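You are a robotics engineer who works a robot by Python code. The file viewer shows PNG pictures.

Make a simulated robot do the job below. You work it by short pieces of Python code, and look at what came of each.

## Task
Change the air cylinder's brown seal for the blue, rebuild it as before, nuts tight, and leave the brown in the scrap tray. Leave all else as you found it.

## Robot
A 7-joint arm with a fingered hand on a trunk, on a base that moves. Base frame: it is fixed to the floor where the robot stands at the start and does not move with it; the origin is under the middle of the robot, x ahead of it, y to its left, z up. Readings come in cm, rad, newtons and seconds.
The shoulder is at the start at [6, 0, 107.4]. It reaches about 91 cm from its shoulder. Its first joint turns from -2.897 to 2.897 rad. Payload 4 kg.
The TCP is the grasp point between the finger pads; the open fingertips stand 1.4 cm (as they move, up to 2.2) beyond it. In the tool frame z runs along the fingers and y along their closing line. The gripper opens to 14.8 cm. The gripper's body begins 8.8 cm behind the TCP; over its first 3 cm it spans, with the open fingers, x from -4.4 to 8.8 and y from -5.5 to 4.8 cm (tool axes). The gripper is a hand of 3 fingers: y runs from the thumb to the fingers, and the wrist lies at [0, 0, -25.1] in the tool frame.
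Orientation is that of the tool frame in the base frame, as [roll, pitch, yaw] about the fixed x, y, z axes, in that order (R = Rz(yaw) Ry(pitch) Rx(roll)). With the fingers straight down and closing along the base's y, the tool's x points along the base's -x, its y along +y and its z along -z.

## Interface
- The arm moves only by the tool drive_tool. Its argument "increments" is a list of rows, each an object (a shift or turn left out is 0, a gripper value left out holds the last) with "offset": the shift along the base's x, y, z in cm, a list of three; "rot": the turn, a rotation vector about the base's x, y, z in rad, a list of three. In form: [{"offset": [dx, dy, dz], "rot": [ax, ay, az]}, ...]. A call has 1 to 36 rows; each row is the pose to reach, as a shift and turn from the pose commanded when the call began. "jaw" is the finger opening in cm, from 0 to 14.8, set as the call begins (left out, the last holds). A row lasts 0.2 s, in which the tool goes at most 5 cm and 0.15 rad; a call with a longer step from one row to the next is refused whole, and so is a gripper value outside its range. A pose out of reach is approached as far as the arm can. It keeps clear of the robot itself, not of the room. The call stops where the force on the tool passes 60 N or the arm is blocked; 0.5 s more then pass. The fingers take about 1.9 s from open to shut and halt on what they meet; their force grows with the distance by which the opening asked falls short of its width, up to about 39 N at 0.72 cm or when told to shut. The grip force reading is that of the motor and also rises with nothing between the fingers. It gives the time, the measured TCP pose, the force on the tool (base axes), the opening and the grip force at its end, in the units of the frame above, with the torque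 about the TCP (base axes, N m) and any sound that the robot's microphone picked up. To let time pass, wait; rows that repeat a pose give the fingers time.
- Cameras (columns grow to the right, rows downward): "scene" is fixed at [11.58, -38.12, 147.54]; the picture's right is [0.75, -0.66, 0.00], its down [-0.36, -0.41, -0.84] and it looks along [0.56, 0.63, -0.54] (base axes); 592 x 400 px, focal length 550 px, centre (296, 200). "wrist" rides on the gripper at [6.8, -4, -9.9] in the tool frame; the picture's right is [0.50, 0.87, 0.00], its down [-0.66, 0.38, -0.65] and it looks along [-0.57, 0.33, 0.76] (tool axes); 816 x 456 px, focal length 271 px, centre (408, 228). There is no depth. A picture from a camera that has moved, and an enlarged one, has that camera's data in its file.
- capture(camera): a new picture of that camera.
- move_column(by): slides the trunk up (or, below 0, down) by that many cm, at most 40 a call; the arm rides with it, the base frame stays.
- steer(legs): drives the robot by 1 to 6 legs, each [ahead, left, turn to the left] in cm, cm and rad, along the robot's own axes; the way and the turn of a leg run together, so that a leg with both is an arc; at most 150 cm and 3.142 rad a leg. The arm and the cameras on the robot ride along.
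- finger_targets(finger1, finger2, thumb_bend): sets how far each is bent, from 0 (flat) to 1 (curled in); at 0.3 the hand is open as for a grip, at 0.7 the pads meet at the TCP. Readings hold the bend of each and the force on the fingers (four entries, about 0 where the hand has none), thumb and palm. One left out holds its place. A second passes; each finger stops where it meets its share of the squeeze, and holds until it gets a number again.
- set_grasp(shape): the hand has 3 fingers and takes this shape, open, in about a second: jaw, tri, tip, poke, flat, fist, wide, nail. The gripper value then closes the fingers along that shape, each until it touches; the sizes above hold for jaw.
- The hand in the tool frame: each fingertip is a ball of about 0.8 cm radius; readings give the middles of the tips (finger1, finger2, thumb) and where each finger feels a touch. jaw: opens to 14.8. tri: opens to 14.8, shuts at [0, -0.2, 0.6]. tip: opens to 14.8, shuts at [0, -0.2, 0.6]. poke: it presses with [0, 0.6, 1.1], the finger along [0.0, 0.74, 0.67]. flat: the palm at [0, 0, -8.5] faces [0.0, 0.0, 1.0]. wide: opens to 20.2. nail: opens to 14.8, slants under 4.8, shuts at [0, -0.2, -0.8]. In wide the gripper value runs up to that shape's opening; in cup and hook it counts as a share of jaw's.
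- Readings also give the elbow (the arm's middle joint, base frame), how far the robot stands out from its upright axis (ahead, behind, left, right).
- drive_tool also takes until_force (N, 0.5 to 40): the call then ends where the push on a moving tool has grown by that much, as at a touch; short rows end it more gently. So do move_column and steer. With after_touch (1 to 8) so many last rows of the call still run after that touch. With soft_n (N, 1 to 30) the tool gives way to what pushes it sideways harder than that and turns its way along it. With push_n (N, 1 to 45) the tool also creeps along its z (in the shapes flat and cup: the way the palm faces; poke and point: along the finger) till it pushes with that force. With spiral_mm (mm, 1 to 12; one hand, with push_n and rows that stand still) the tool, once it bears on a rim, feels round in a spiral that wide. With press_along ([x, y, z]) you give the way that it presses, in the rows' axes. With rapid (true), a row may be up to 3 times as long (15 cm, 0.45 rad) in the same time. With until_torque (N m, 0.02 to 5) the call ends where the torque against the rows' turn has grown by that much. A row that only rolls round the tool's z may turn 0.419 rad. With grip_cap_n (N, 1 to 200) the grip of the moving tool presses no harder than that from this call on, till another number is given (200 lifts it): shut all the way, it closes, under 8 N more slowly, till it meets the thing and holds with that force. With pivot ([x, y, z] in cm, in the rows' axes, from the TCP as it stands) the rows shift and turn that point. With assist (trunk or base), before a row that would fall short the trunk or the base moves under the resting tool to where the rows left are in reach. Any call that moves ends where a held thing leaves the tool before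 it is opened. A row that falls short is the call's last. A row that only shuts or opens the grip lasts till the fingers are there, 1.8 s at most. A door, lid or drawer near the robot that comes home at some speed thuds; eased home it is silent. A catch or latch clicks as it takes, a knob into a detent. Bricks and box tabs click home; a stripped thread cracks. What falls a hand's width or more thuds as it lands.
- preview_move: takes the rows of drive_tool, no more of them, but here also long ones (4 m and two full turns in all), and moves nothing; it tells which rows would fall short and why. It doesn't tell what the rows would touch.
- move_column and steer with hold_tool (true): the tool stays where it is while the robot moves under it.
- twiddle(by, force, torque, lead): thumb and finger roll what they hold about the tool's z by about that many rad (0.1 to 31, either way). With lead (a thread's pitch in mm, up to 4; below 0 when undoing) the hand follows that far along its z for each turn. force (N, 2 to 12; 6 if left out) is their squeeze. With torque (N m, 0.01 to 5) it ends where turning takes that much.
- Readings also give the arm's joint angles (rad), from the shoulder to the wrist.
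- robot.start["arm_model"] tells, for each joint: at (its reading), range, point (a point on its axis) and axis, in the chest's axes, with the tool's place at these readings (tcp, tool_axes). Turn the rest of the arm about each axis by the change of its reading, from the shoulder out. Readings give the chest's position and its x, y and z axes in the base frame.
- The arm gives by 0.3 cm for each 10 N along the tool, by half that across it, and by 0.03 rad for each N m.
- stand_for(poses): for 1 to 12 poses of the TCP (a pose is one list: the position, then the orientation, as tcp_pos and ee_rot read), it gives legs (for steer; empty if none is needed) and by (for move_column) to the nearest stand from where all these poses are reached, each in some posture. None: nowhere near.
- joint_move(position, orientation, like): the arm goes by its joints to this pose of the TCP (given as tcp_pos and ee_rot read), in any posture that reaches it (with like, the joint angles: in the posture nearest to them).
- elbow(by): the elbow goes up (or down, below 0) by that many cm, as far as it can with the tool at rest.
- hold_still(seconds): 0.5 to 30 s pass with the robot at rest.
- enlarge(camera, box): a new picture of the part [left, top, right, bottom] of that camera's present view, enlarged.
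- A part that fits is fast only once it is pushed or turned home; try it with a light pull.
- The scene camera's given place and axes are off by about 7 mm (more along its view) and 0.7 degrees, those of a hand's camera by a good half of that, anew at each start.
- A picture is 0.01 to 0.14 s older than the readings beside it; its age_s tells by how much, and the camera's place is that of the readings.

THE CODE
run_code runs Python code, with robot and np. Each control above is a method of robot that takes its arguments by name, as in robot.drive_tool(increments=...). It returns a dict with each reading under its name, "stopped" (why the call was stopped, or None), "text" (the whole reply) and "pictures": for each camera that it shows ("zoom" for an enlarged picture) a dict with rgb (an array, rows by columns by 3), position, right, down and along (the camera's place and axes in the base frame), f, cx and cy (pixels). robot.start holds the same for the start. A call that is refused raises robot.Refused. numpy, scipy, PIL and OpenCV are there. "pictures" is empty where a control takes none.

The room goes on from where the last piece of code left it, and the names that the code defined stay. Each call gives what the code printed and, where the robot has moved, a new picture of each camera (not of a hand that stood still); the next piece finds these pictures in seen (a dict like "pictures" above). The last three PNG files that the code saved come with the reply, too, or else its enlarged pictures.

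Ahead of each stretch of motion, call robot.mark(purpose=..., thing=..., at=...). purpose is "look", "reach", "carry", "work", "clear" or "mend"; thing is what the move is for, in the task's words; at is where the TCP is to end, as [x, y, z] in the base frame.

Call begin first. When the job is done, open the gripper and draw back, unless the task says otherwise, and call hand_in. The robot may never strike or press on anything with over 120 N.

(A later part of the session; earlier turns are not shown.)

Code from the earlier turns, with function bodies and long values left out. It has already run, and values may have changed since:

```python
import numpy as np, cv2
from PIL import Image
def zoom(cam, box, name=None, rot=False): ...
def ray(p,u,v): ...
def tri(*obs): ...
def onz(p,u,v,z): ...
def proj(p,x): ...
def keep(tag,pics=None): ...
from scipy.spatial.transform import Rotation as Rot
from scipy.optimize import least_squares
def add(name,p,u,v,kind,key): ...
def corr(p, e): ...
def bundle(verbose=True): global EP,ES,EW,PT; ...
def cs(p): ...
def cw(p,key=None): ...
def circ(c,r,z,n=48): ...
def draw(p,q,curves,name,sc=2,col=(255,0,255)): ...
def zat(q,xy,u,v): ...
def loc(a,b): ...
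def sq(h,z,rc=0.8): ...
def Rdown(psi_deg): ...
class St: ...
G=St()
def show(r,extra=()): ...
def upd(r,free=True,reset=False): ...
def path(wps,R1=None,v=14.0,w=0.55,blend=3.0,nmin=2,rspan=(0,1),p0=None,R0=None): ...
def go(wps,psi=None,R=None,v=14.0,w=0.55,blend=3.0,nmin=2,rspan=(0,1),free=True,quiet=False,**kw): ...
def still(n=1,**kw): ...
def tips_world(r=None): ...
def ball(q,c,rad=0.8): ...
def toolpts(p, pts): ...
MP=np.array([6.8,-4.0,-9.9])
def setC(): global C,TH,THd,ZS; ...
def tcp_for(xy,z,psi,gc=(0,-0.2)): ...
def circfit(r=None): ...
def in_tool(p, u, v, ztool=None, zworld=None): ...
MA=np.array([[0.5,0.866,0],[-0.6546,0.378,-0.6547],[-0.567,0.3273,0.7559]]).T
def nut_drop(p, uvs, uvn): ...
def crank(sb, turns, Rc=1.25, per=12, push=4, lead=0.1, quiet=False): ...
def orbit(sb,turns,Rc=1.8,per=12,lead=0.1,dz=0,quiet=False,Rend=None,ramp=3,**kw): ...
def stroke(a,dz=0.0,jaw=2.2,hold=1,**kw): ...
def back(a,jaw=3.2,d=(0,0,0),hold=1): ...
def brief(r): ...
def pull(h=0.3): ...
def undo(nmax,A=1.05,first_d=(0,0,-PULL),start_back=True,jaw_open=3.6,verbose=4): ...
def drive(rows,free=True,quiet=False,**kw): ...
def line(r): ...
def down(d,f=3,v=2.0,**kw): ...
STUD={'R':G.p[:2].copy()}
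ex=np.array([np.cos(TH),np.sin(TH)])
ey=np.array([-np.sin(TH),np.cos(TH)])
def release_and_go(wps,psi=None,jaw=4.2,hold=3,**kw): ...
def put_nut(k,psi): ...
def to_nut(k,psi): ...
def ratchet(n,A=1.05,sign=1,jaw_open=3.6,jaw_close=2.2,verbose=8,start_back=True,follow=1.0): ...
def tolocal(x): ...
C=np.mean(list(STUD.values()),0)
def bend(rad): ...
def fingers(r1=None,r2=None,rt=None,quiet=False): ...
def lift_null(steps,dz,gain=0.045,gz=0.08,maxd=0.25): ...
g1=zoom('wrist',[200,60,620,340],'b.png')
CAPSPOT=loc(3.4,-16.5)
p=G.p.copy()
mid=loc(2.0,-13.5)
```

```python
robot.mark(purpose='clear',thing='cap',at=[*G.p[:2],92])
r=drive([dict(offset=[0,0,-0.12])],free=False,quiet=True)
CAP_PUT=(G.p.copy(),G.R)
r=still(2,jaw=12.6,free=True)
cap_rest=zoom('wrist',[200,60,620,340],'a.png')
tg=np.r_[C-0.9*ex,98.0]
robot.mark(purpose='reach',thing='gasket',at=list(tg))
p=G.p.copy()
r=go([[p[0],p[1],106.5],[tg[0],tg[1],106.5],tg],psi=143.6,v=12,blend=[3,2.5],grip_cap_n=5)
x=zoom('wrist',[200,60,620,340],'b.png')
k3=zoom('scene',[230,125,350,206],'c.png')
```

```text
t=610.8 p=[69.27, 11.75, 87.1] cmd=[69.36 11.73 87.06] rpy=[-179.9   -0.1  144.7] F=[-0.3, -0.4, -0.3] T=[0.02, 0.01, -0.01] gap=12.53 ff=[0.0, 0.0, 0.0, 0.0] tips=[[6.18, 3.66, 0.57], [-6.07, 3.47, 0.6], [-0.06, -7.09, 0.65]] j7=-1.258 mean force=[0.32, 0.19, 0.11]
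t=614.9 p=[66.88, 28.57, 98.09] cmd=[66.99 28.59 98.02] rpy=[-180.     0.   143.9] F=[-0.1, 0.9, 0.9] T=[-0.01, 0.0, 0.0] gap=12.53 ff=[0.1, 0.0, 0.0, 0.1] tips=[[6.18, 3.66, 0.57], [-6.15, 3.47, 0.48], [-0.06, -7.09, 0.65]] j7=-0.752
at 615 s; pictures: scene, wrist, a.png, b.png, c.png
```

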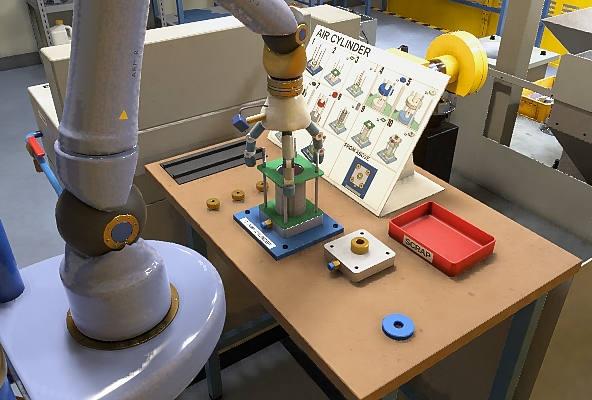

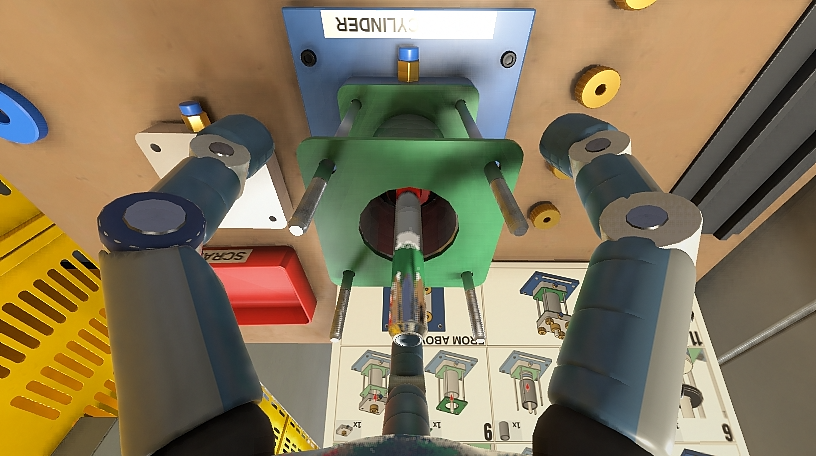

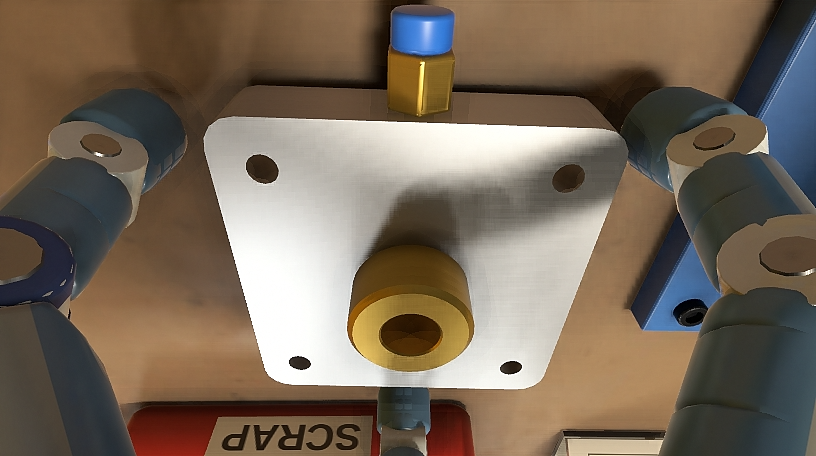

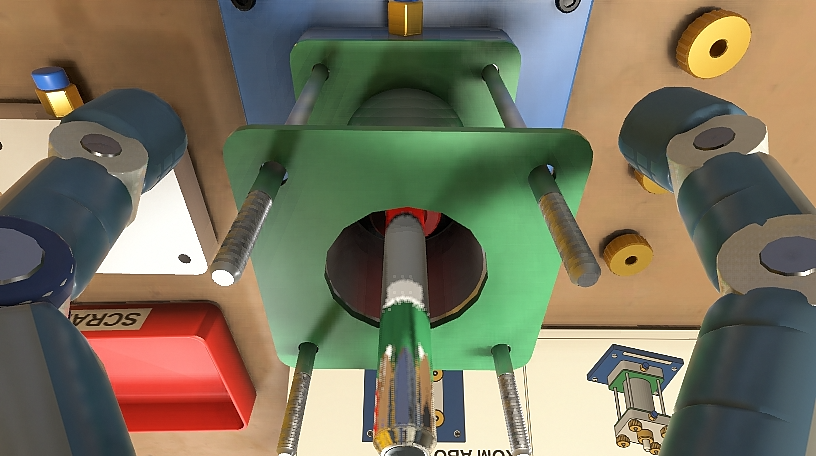

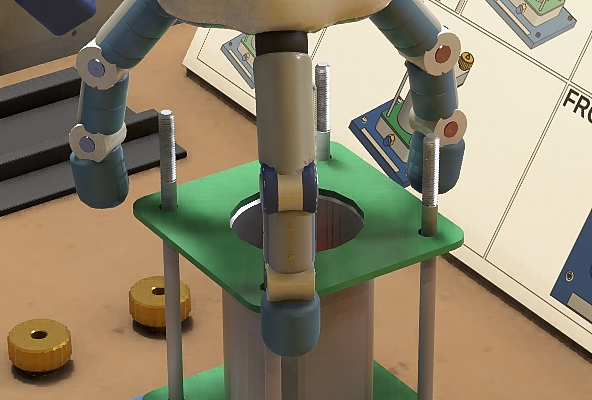

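```python
q=cs(k3);print('gasket top',zat(q,STUD['R'],430,231),zat(q,STUD['L'],169,205),'stud top',zat(q,STUD['R'],431,135))
r=fingers(5.8,5.7,5.8)
GAS_HOME=(G.p.copy(),G.R)
gas_home=zoom('wrist',[200,60,620,340],'a.png')
robot.mark(purpose='carry',thing='gasket',at=[*loc(-5,31.8),87])
lift_null(2,0.8)
x=zoom('wrist',[200,60,620,340],'b.png')
k3=zoom('scene',[230,115,350,196],'c.png')
```

```text
gasket top (np.float64(97.79), 0.06) (np.float64(97.88), 0.0) stud top (np.float64(101.79), 0.11)
t=616.2 p=[66.88, 28.62, 98.16] cmd=[66.99 28.59 98.02] rpy=[-180.     0.   143.9] F=[2.6, 0.7, -0.4] T=[0.02, -0.03, 0.0] gap=9.78 ff=[0.1, 1.6, 0.0, 0.0] tips=[[5.64, 3.27, 0.68], [-5.48, 3.11, 0.71], [-0.03, -6.7, 0.68]] j7=-0.752 mean force=[0.36, 0.09, -0.12] touch=[None, [-4.88, 2.8, 0.76], None] 0.4 [0.39, 0.4, 0.39]
z=98.99 cmd=[66.99 28.59 98.82] yaw=143.9 F=[0.64, -0.01, -0.02] T=[-0.02, -0.01, 0.01] ff=[0.1, 0.6, 0.0] tips=[[5.41, 3.06, 0.72], [-5.48, 3.11, 0.71], [-0.01, -6.27, 0.77]] touch=[None, [-4.8, 2.71, 0.69], None] 
z=99.64 cmd=[66.99 28.59 99.62] yaw=143.9 F=[-0.07, -0.03, 0.06] T=[-0.02, 0.01, -0.02] ff=[0.0, 0.0, 0.0] tips=[[5.31, 2.94, 0.6], [-5.24, 2.98, 0.74], [-0.03, -6.15, 0.73]] touch=None
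at 619 s; pictures: scene, wrist, a.png, b.png, c.png
```

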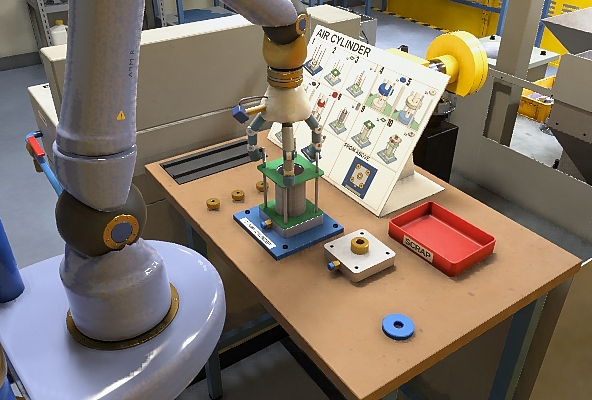

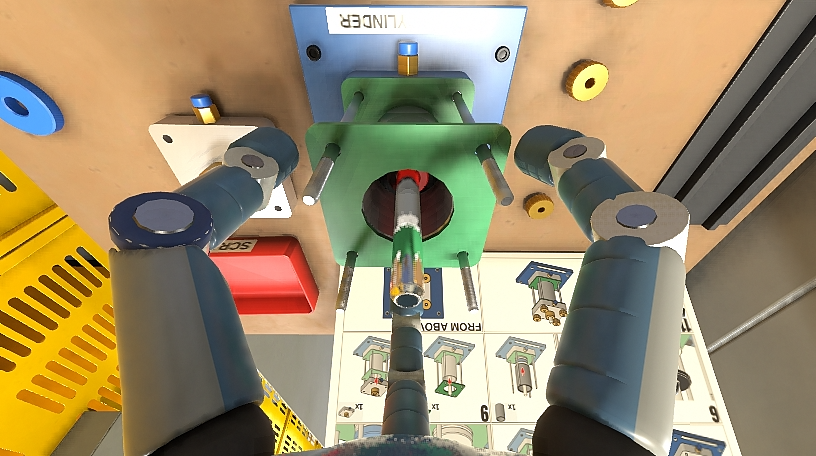

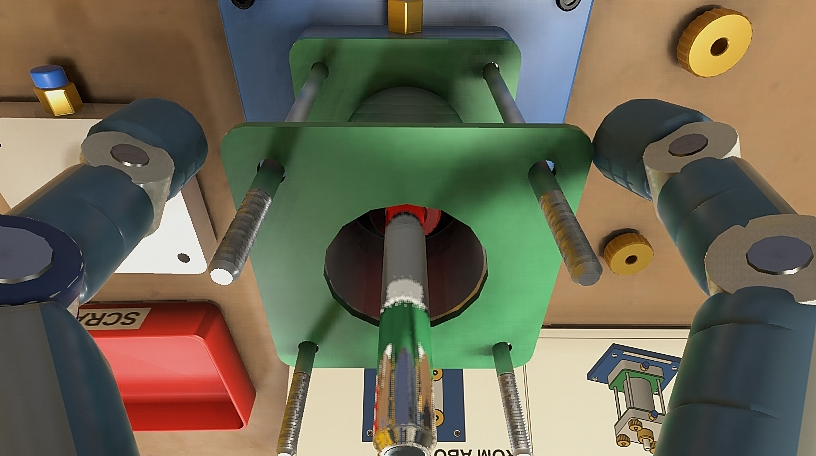

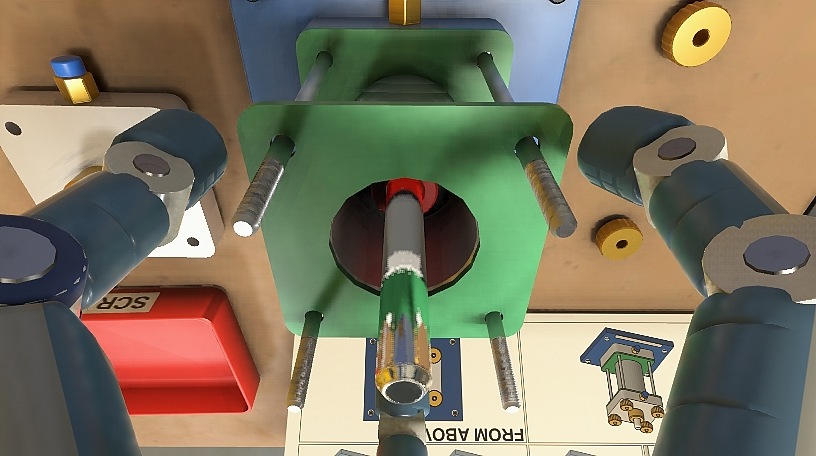

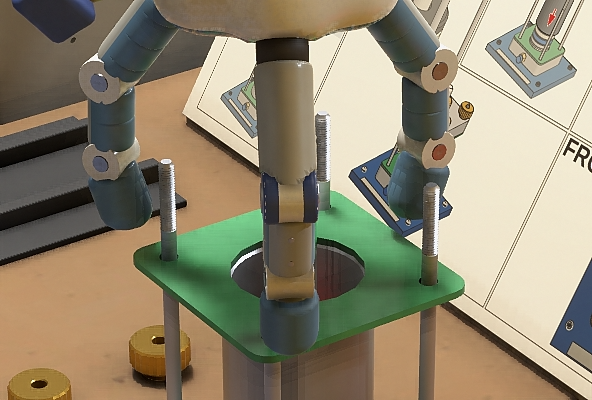

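```python
tg=np.r_[C-0.85*ex,98.05]
robot.mark(purpose='mend',thing='gasket',at=list(tg))
r=drive([dict(offset=[0,0,0])]*2+path([tg],v=3),jaw=11.9,grip_cap_n=8)
r=fingers(5.7,5.7,5.7)
def wait_touch(minf=1.5,idx=(0,1,4),n=5):
    for i in range(n):
        if all(G.last['finger forces'][k]>minf for k in idx): return True
        r=still(2,free=False)
    return False
print(wait_touch())
GAS_HOME=(G.p.copy(),G.R)
gas_home=zoom('wrist',[200,60,620,340],'a.png')
k3=zoom('scene',[230,115,350,196],'c.png')
```

```text
t=620.9 p=[66.96, 28.69, 98.11] cmd=[67.05 28.61 98.06] rpy=[-180.     0.   143.9] F=[0.0, 0.4, -1.3] T=[0.05, -0.01, 0.05] gap=11.78 ff=[0.1, 0.1, 0.0, 0.1] tips=[[5.75, 3.39, 0.6], [-5.83, 3.42, 0.6], [-0.03, -6.83, 0.62]] j7=-0.749
t=622.2 p=[67.01, 28.7, 98.13] cmd=[67.05 28.61 98.06] rpy=[-180.     0.   143.9] F=[1.5, -0.1, 0.0] T=[-0.03, -0.01, -0.01] gap=9.18 ff=[2.2, 3.3, 1.6, 0.0] tips=[[5.39, 3.1, 0.62], [-5.31, 2.97, 0.62], [-0.07, -6.17, 0.66]] j7=-0.749 mean force=[0.67, 0.23, 0.29] touch=[[5.02, 2.47, 0.55], [-4.86, 2.72, 0.66], [0.27, -5.72, 0.62]] 4.1 [0.41, 0.41, 0.41]
True
at 622 s; pictures: scene, wrist, a.png, c.png
```

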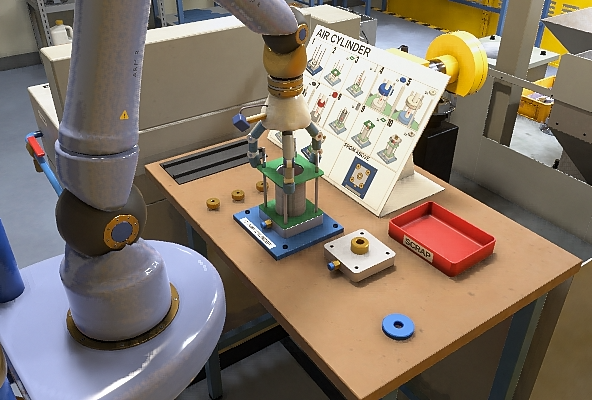

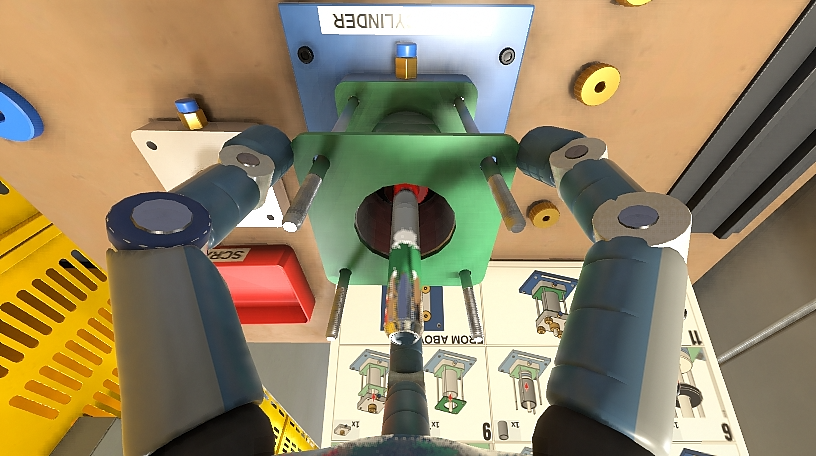

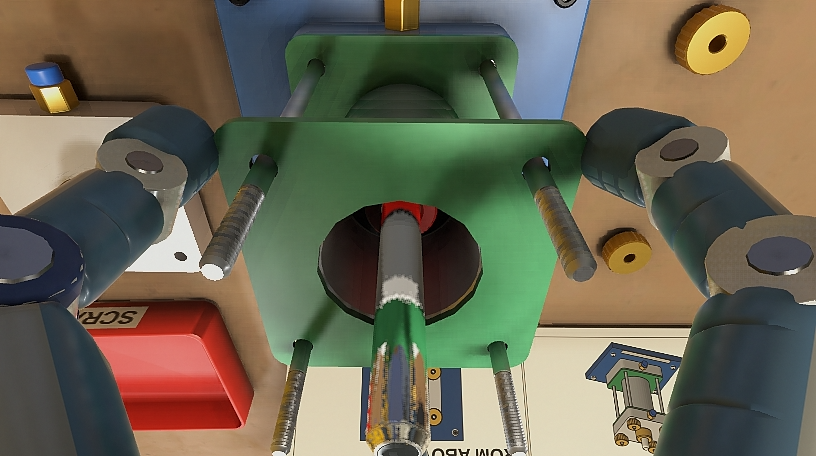

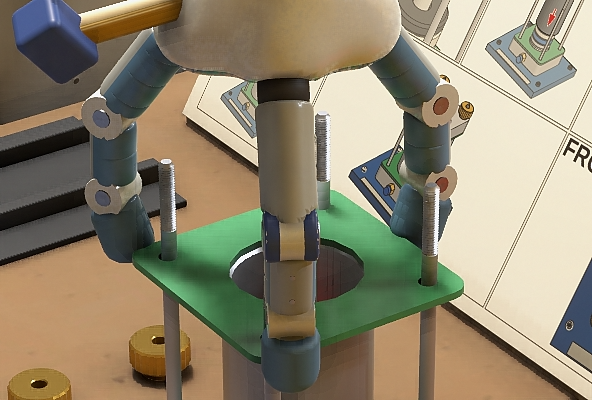

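```python
robot.mark(purpose='carry',thing='gasket',at=[*loc(-5,31.8),87])
ok=lift_null(1,1.2,gain=0.03) and lift_null(1,2.0,gain=0.03)
gas_mid=zoom('wrist',[200,60,620,340],'a.png');GAS_MID=(G.p.copy(),G.R)
k3=zoom('scene',[230,100,350,181],'c.png')
```

```text
z=99.28 cmd=[67.07 28.62 99.26] yaw=143.8 F=[1.26, 1.04, -1.13] T=[0.03, -0.01, -0.02] ff=[2.9, 3.1, 1.3] tips=[[5.22, 3.0, 0.64], [-5.31, 2.97, 0.62], [0.05, -6.32, 0.59]] touch=[[4.87, 2.5, 0.67], [-4.75, 2.69, 0.64], [0.36, -5.72, 0.66]] 
z=101.29 cmd=[ 67.11  28.65 101.26] yaw=143.8 F=[0.7, -0.17, -0.78] T=[-0.04, -0.02, 0.02] ff=[2.4, 2.3, 2.2] tips=[[5.22, 3.0, 0.64], [-5.21, 2.97, 0.63], [0.05, -6.32, 0.59]] touch=[[4.87, 2.5, 0.76], [-4.69, 2.59, 0.62], [0.29, -5.75, 0.69]]
at 625 s; pictures: scene, wrist, a.png, c.png
```

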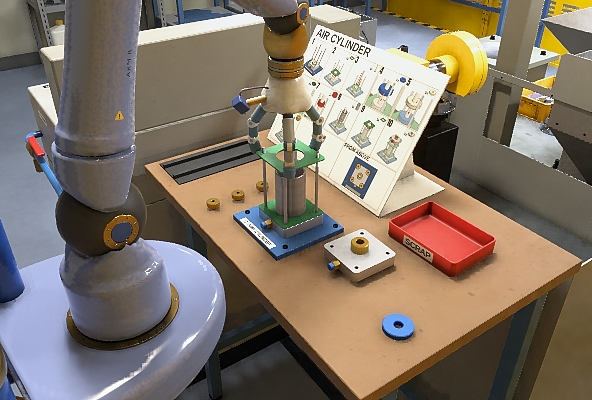

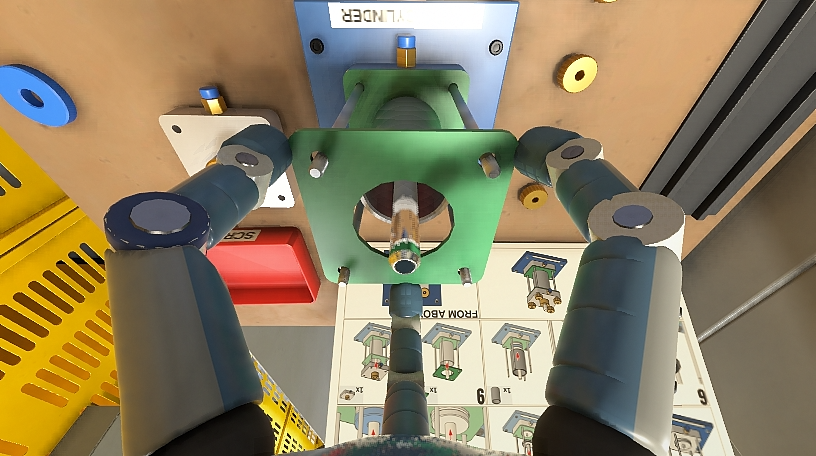

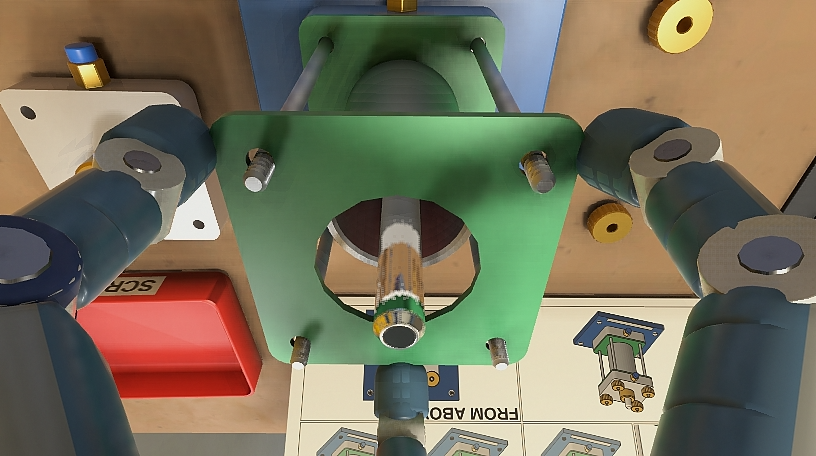

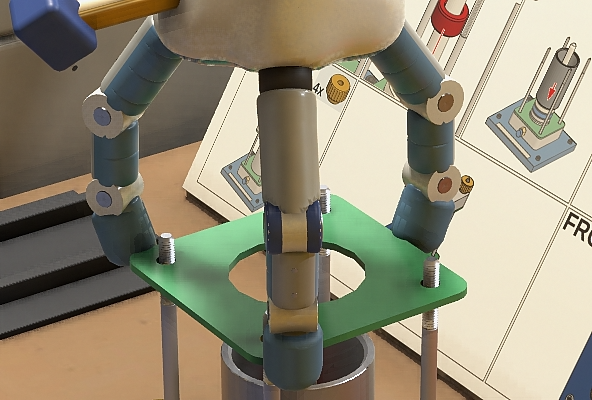

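```python
GASSPOT=loc(-5.5,31.8)
p=G.p.copy()
r=go([[p[0],p[1],106.8],[*loc(-3,16),106.5],[*GASSPOT,98],[*GASSPOT,88.6]],v=11,blend=[0.8,6,4],free=True)
gas_rack=zoom('wrist',[200,60,620,340],'a.png')
k3=zoom('scene',[140,120,260,201],'c.png')
```

```text
t=630.0 p=[66.1, 60.71, 88.36] cmd=[66.11 60.72 88.56] rpy=[-180.     0.   143.8] F=[0.2, -0.1, 1.0] T=[-0.01, 0.0, -0.01] gap=9.18 ff=[2.3, 1.7, 2.0, 0.0] tips=[[5.22, 3.0, 0.64], [-5.17, 2.93, 0.63], [0.05, -6.32, 0.59]] j7=0.056 touch=[[4.91, 2.45, 0.73], [-4.69, 2.58, 0.62], [0.3, -5.77, 0.72]]
at 630 s; pictures: scene, wrist, a.png, c.png
```

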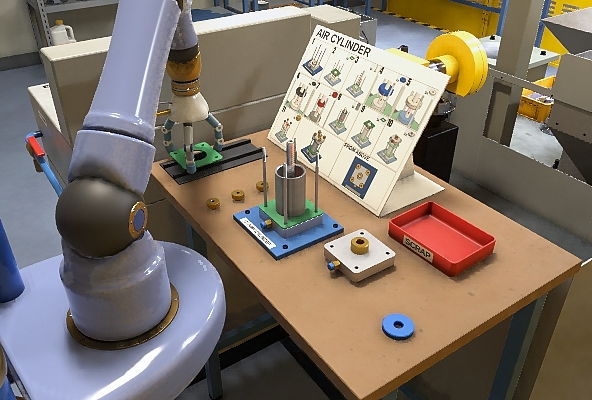

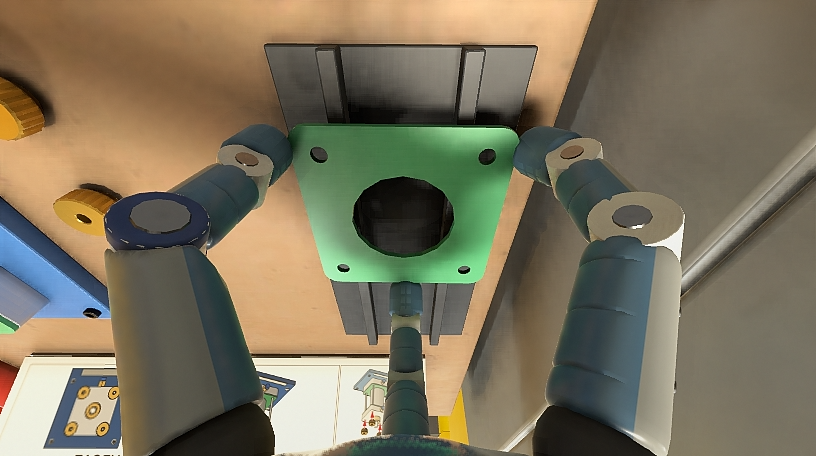

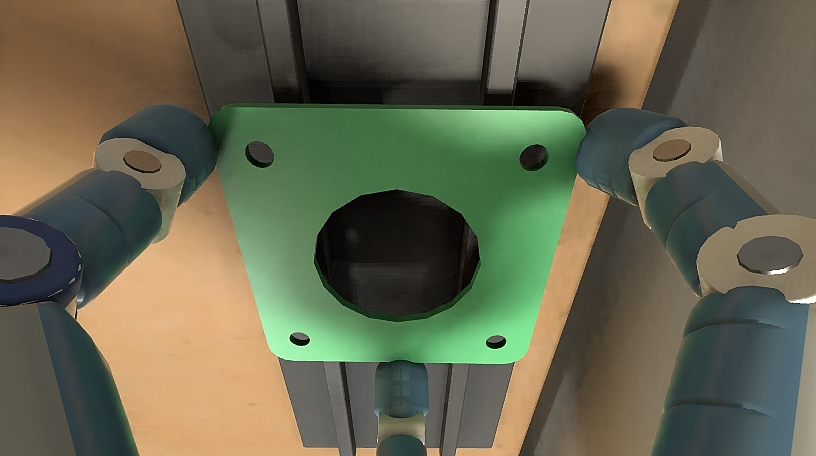

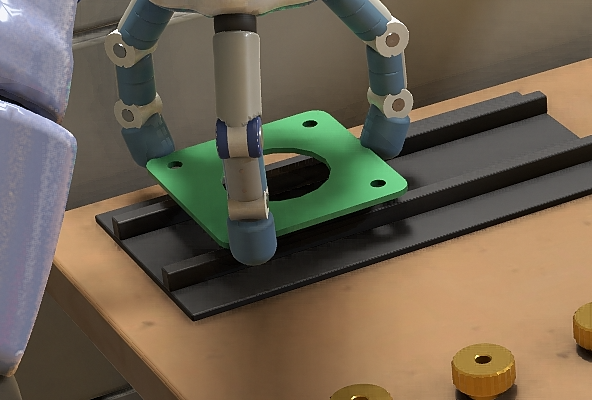

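```python
r=down(1.8,2.5)
GAS_PUT=(G.p.copy(),G.R)
robot.mark(purpose='clear',thing='gasket',at=[*G.p[:2],92])
r=still(2,jaw=12.0,free=True,quiet=True);print(brief(r))
gas_rest=zoom('wrist',[200,60,620,340],'a.png')
tg=np.r_[C+0.3*ex,104.2]
robot.mark(purpose='reach',thing='tube',at=[tg[0],tg[1],96.6])
p=G.p.copy()
r=go([[p[0],p[1],93]],v=12,quiet=True)
r=go([[*loc(-3,24),106],[tg[0],tg[1],107],tg],v=13,blend=[6,1.5],jaw=7.0,psi=143.6)
x=zoom('wrist',[200,60,620,340],'b.png')
```

```text
t=631.7 p=[66.09, 60.81, 87.22] cmd=[66.11 60.72 87.22] rpy=[-180.     0.   143.8] F=[0.3, -0.2, -0.2] T=[-0.01, 0.0, -0.01] gap=9.17 ff=[2.4, 1.7, 2.2, 0.0] tips=[[5.22, 3.0, 0.64], [-5.17, 2.93, 0.63], [0.05, -6.32, 0.59]] j7=0.061 touch=[[4.84, 2.55, 0.73], [-4.52, 2.53, 0.62], [0.32, -5.78, 0.62]] STOP:stopped in row 5: the force on the tool changed by as much as was asked; the commanded pos
t=633.0 F=[0.2, 0.3, 0.2] Tz=-0.02 gap=11.95 ff=[0.0, 0.0, 0.0, 0.0, 0.1, 0.1] r=6.77 c=[ 0.07 -0.03] z=87.24 
t=637.6 p=[68.29, 28.65, 104.17] cmd=[ 68.23  28.5  104.19] rpy=[-180.    -0.1  143.8] F=[0.7, -0.5, 0.5] T=[-0.05, -0.02, 0.0] gap=7.03 ff=[0.0, 0.0, 0.0, 0.0] tips=[[3.74, 2.13, 0.63], [-3.76, 2.11, 0.61], [0.01, -4.28, 0.56]] j7=-0.764
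at 638 s; pictures: scene, wrist, a.png, b.png
```

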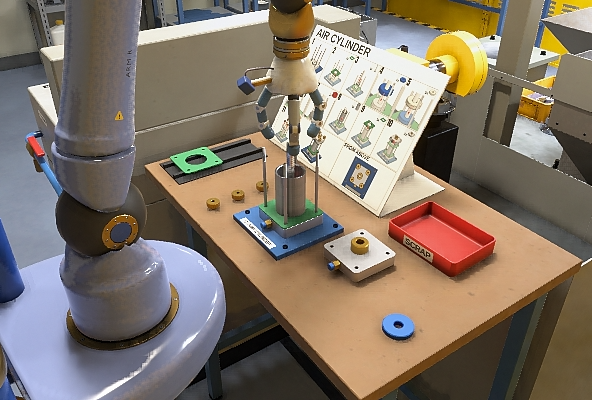

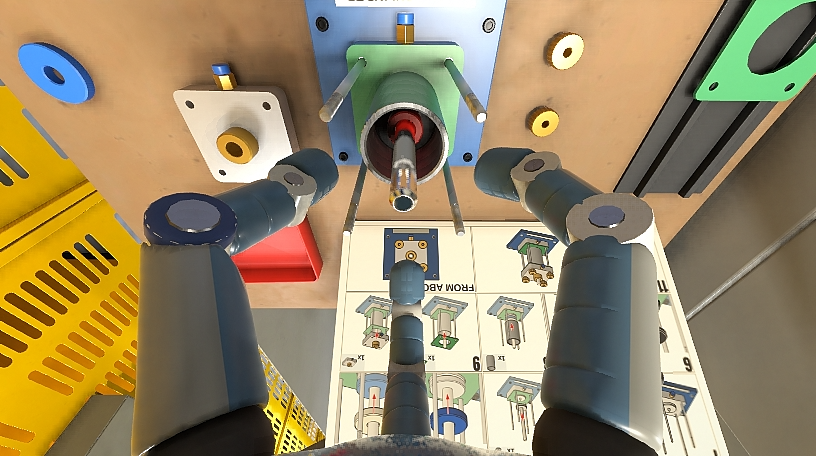

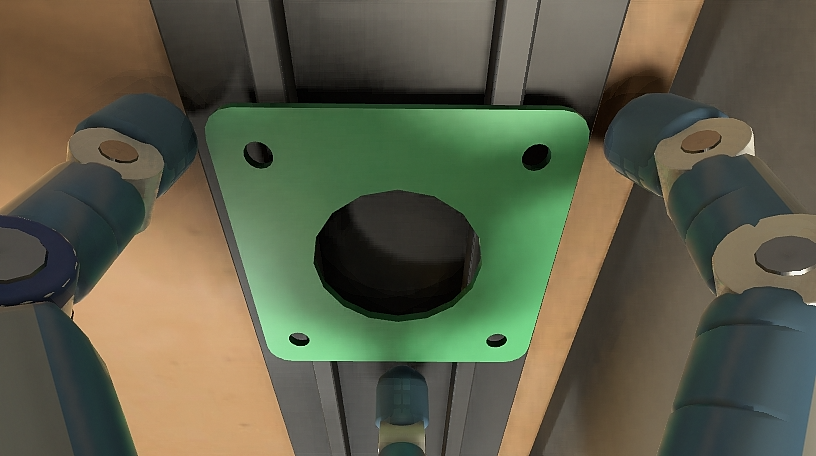

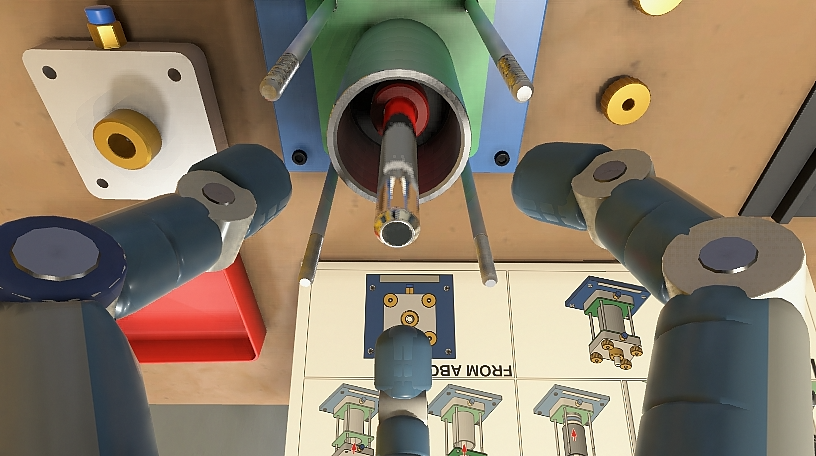

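```python
def toolcam(p):
    q=dict(p);q['position']=MP;q['right'],q['down'],q['along']=MA.T
    return corr(q,EW)
SL={'F':(-3.5,-3.5),'L':(-3.5,3.5),'R':(3.5,-3.5),'B':(3.5,3.5)}
def fit_square(p,uv,prior_tilt=0.004,half=3.5):
    # pose of a 7 cm square of points in the tool frame: centre xyz, yaw (deg) of its a-axis, tilts
    q=toolcam(p)
    def model(x):
        R=Rot.from_rotvec([x[4],x[5],0])*Rot.from_euler('z',x[3])
        return {k:x[:3]+R.apply([SL[k][0]*half/3.5,-SL[k][1]*half/3.5,0]) for k in uv}
    def res(x):
        m=model(x);return np.r_[np.concatenate([(proj(q,m[k])-uv[k])/1.0 for k in uv]),x[4]/prior_tilt,x[5]/prior_tilt]
    s=least_squares(res,[0,0,1,np.radians(150),0,0]);return s.x,np.abs(s.fun).max()
def ab(x): return np.array([-0.866*x[0]+0.5*x[1],0.5*x[0]+0.866*x[1],x[2]])
xx,e=fit_square(x,{'F':(269,92),'L':(524,94),'R':(305,283),'B':(491,283)})
print(ab(xx),np.degrees(xx[3:]),e,'-> stud z',G.p[2]-xx[2],'centre',G.p[:2]+G.R.apply(xx[:3])[:2],C)
print('rod top',ab(in_tool(x,397,233,xx[2]-1.76)))
t1=zoom('wrist',[345,85,481,161],'a.png')
```

```text
[-0.44 -0.17  2.49] [150.37  -0.02  -0.03] 0.44637257891605486 -> stud z 101.70673779568804 centre [67.78 28.38] [67.92 28.5 ]
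rod top [-0.5  -0.16  0.73]
at 638 s; pictures: a.png
```

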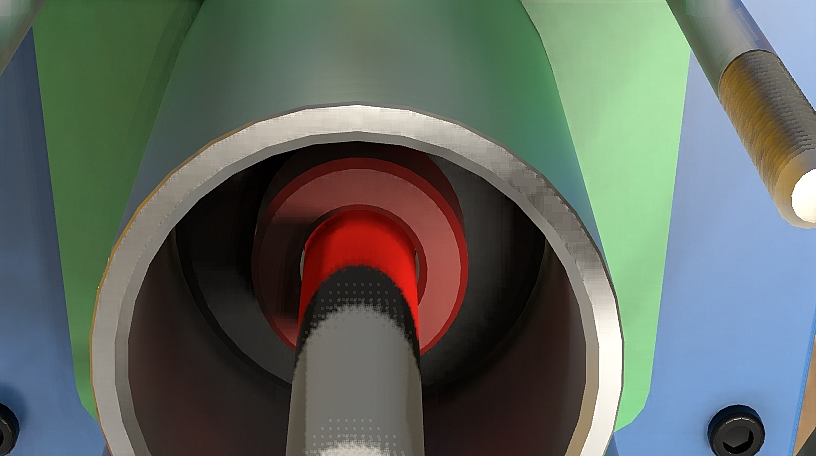

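```python
tg=np.r_[G.p[:2]-0.14*ey-0.06*ex,96.7]
r=go([[tg[0],tg[1],103.4],tg],v=3.5,blend=0.4,until_force=5,grip_cap_n=20)
if not r['stopped']:
    r=fingers(3.3,2.9,3.3)
TUBE_HOME=(G.p.copy(),G.R)
tube_home=zoom('wrist',[200,60,620,340],'a.png')
k3=zoom('scene',[230,115,350,196],'c.png')
```

```text
t=641.1 p=[68.29, 28.54, 96.7] cmd=[68.18 28.4  96.7 ] rpy=[-180.     0.   143.8] F=[0.4, -0.4, 0.7] T=[-0.01, 0.0, 0.01] gap=7.03 ff=[0.0, 0.0, 0.0, 0.1] tips=[[3.74, 2.13, 0.63], [-3.76, 2.11, 0.61], [0.01, -4.28, 0.56]] j7=-0.749
t=642.4 p=[68.2, 28.42, 96.76] cmd=[68.18 28.4  96.7 ] rpy=[179.9  -0.1 143.7] F=[0.4, -0.4, 1.2] T=[0.04, -0.06, -0.01] gap=4.66 ff=[8.3, 6.0, 8.8, 0.0] tips=[[3.05, 1.89, 0.72], [-2.83, 1.55, 0.76], [-0.03, -3.46, 0.6]] j7=-0.749 mean force=[-0.46, 0.0, 0.63] touch=[[2.58, 1.49, 0.7], [-2.22, 1.32, 0.71], [-0.02, -2.99, 0.58]] 11.8 [0.55, 0.57, 0.56]
at 642 s; pictures: scene, wrist, a.png, c.png
```

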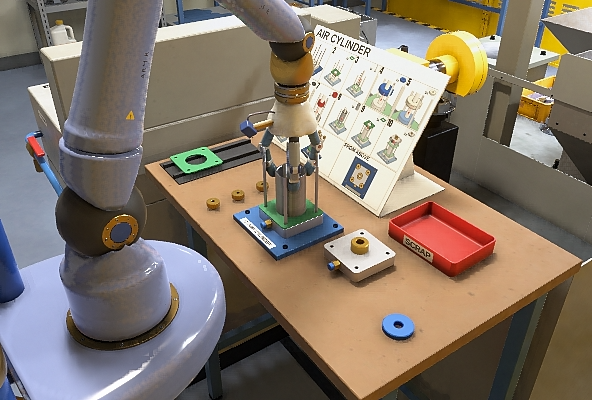

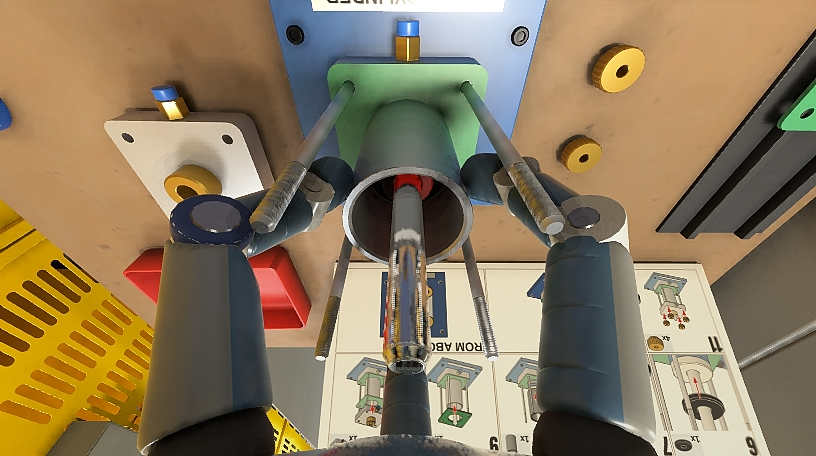

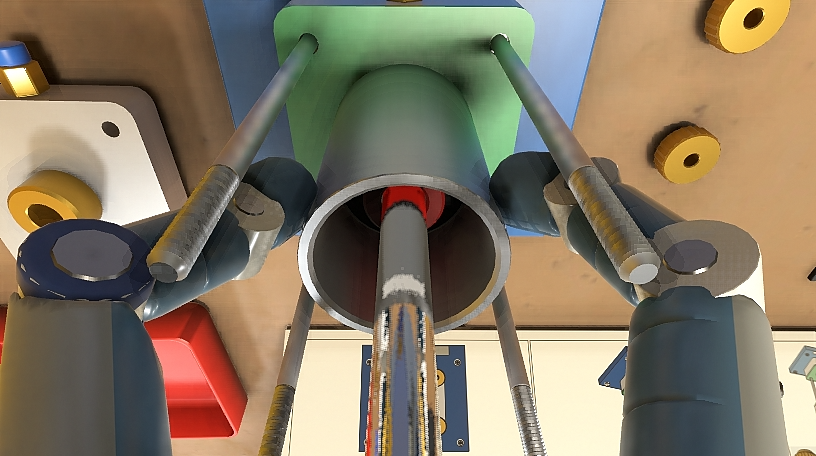

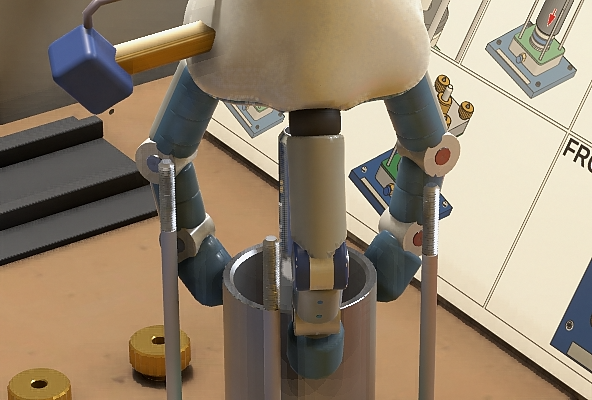

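```python
TUBESPOT=loc(7,21.5)
robot.mark(purpose='carry',thing='tube',at=[*TUBESPOT,93])
ok=lift_null(1,1.2,gain=0.02) and lift_null(1,2.5,gain=0.02) and lift_null(1,3.0,gain=0.02)
tube_mid=zoom('wrist',[200,60,620,340],'a.png');TUBE_MID=(G.p.copy(),G.R)
k3=zoom('scene',[235,150,345,240],'c.png')
```

```text
z=97.67 cmd=[68.18 28.4  97.9 ] yaw=143.9 F=[0.27, 0.5, -0.97] T=[0.05, -0.05, 0.01] ff=[6.8, 5.3, 6.0] tips=[[3.23, 1.8, 0.79], [-2.81, 1.59, 0.81], [-0.03, -3.46, 0.6]] touch=[[2.77, 1.54, 0.75], [-2.19, 1.47, 0.85], [-0.01, -2.96, 0.59]] 
z=100.3 cmd=[ 68.18  28.4  100.4 ] yaw=143.9 F=[-0.2, -0.01, -1.56] T=[-0.04, 0.05, -0.01] ff=[2.0, 1.7, 2.4] tips=[[3.18, 1.91, 0.58], [-2.82, 1.6, 0.72], [0.02, -3.57, 0.75]] touch=[[2.6, 1.55, 0.71], [-2.37, 1.35, 0.68], [-0.06, -2.89, 0.71]] 
z=103.42 cmd=[ 68.18  28.4  103.4 ] yaw=143.9 F=[-0.63, -0.13, -1.55] T=[0.0, 0.0, 0.04] ff=[6.5, 5.5, 5.4] tips=[[3.24, 1.81, 0.76], [-2.83, 1.59, 0.79], [-0.01, -3.46, 0.67]] touch=[[2.73, 1.63, 0.8], [-2.21, 1.45, 0.83], [-0.05, -3.02, 0.76]]
at 649 s; pictures: scene, wrist, a.png, c.png
```

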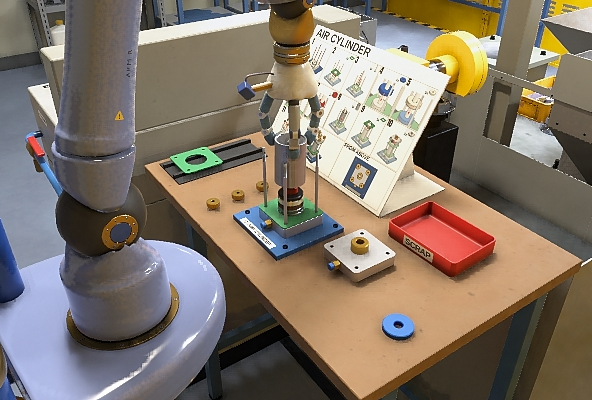

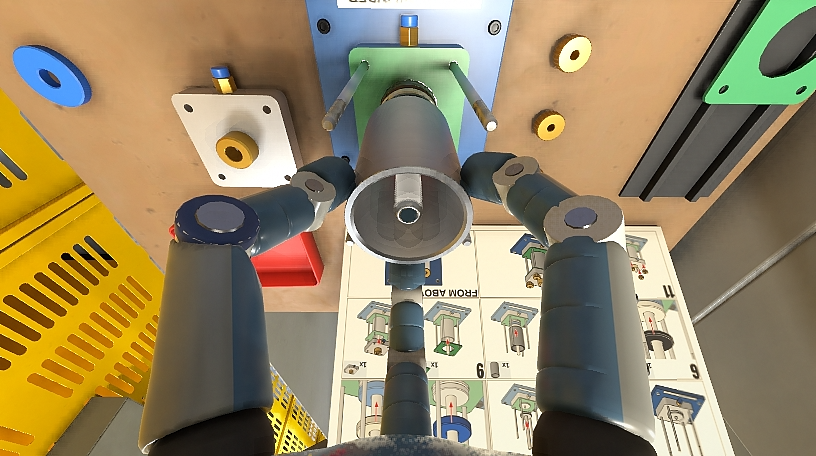

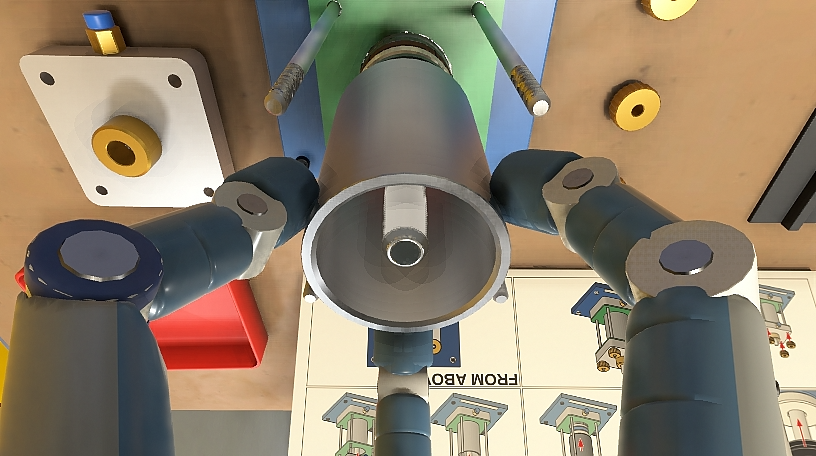

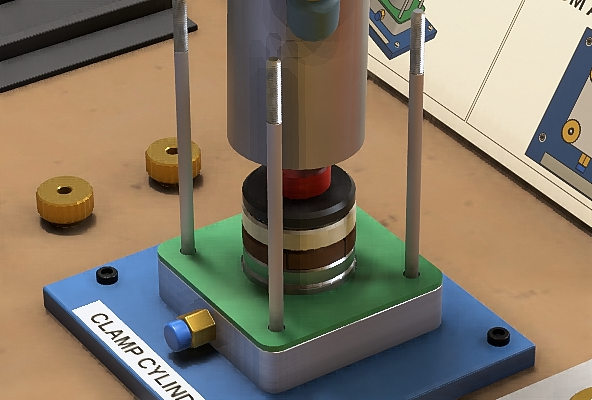

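```python
TUBESPOT=loc(0.3,21)
robot.mark(purpose='carry',thing='tube',at=[*TUBESPOT,93])
r=fingers(2.8,2.45,2.8)
p=G.p.copy()
r=go([[p[0],p[1],114],[*loc(0.3,14),113.5],[*TUBESPOT,106],[*TUBESPOT,94.0]],v=11,blend=[1.0,5,3])
r=down(1.8,3.5)
TUBE_PUT=(G.p.copy(),G.R)
tube_put=zoom('wrist',[200,60,620,340],'a.png')
st0=zoom('scene',[245,165,344,232],'c.png')
```

```text
t=649.7 p=[68.14, 28.33, 103.41] cmd=[ 68.18  28.4  103.4 ] rpy=[180.    0.1 143.9] F=[-0.1, 0.6, -1.7] T=[-0.03, 0.0, -0.02] gap=4.48 ff=[9.1, 7.7, 13.6, 0.0] tips=[[3.19, 2.12, 0.83], [-2.89, 1.85, 0.75], [0.04, -2.71, 0.64]] j7=-0.77 mean force=[0.1, -0.07, -1.6] touch=[[2.83, 2.02, 0.75], [-2.24, 1.73, 0.77], [0.01, -2.18, 0.74]] 15.6 [0.52, 0.56, 0.6]
t=654.5 p=[70.65, 49.18, 93.99] cmd=[70.63 49.3  94.  ] rpy=[180.    0.1 143.9] F=[0.1, -0.1, -1.0] T=[0.0, 0.03, -0.01] gap=4.45 ff=[9.1, 7.8, 13.2, 0.0] tips=[[3.36, 2.16, 0.77], [-2.89, 1.85, 0.75], [-0.02, -2.57, 0.66]] j7=-0.216 touch=[[2.96, 1.98, 0.81], [-2.33, 1.7, 0.78], [-0.01, -2.09, 0.6]]
t=655.7 p=[70.73, 49.24, 93.39] cmd=[70.63 49.3  93.39] rpy=[180.    0.1 143.9] F=[0.0, -0.6, -0.3] T=[-0.01, -0.03, 0.01] gap=4.45 ff=[9.4, 8.1, 13.3, 0.1] tips=[[3.36, 2.16, 0.77], [-2.89, 1.85, 0.75], [-0.02, -2.57, 0.66]] j7=-0.215 touch=[[2.93, 2.03, 0.8], [-2.32, 1.75, 0.77], [0.06, -2.11, 0.57]] STOP:stopped in row 3: the force on the tool changed by as much as was asked; the commanded pos
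at 656 s; pictures: scene, wrist, a.png, c.png
```

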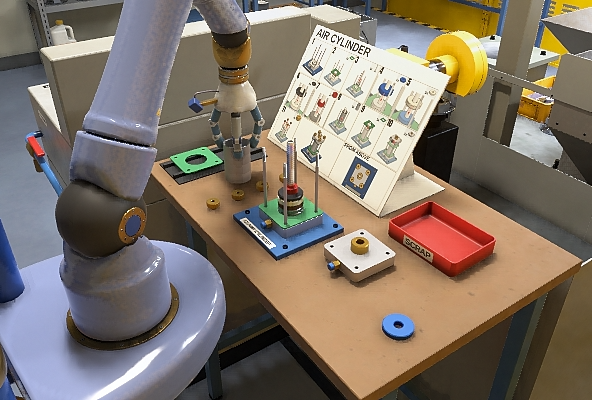

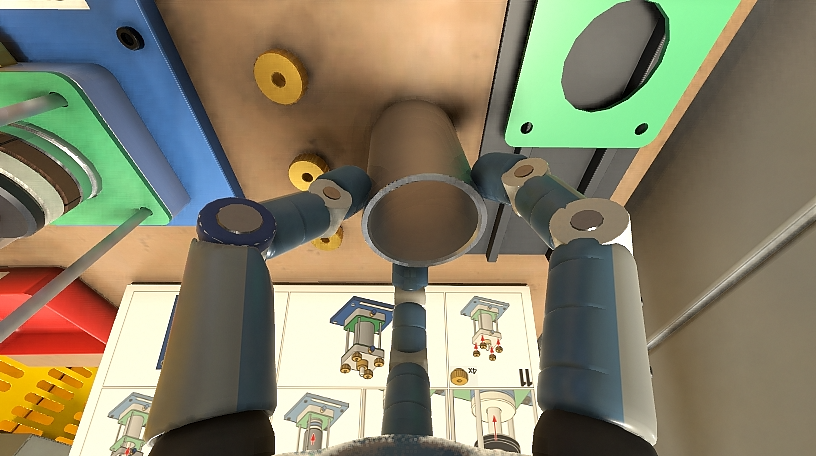

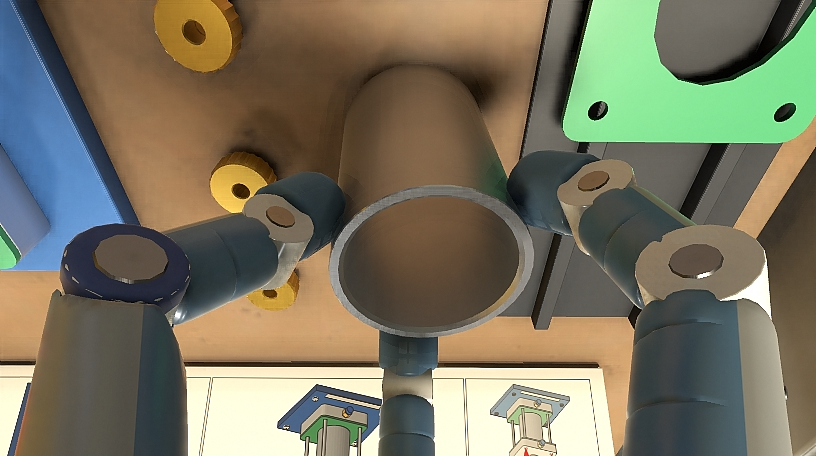

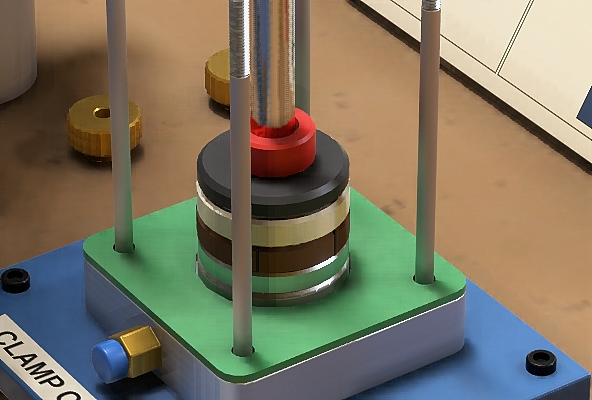

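```python
q=cs(st0)
CS=np.mean([PT[n] for n in('studR','studB','studF','studL')],0)[:2]
for nm,uvl,uvr in [('black',(197,172),(349,172)),('cream',(197,205),(350,205)),('brown',(197,232),(350,232)),('piston',(196,255),(350,255)),('red',(236,135),(316,135))]:
    print(nm,zat(q,CS,*uvl),zat(q,CS,*uvr))
dirc=(q['position'][:2]-CS);dirc/=np.linalg.norm(dirc)
for nm,v,rr in [('gasket/spigot',306,2.45),('spigot top',298,2.45),('piston top',277,2.45),('brown top',248,2.45),('cream top',220,2.45),('black top',202,2.3),('red bottom',177,1.3),('red top',147,1.2)]:
    print(nm,zat(q,CS+dirc*rr,273,v))
im=cv2.resize(st0['rgb'][90:320,170:380],None,fx=4,fy=4,interpolation=cv2.INTER_CUBIC);Image.fromarray(im).save('a.png')
x=zoom('wrist',[0,90,160,250],'b.png')
```

```text
black (np.float64(92.58), 2.4) (np.float64(92.54), 2.4)
cream (np.float64(91.34), 2.42) (np.float64(91.3), 2.44)
brown (np.float64(90.31), 2.44) (np.float64(90.27), 2.45)
piston (np.float64(89.43), 2.49) (np.float64(89.39), 2.45)
red (np.float64(93.91), 1.15) (np.float64(93.89), 1.36)
gasket/spigot (np.float64(89.07), 0.03)
spigot top (np.float64(89.37), 0.03)
piston top (np.float64(90.17), 0.02)
brown top (np.float64(91.26), 0.02)
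cream top (np.float64(92.31), 0.01)
black top (np.float64(92.87), 0.01)
red bottom (np.float64(93.16), 0.0)
red top (np.float64(94.19), 0.01)
at 656 s; pictures: a.png, b.png
```

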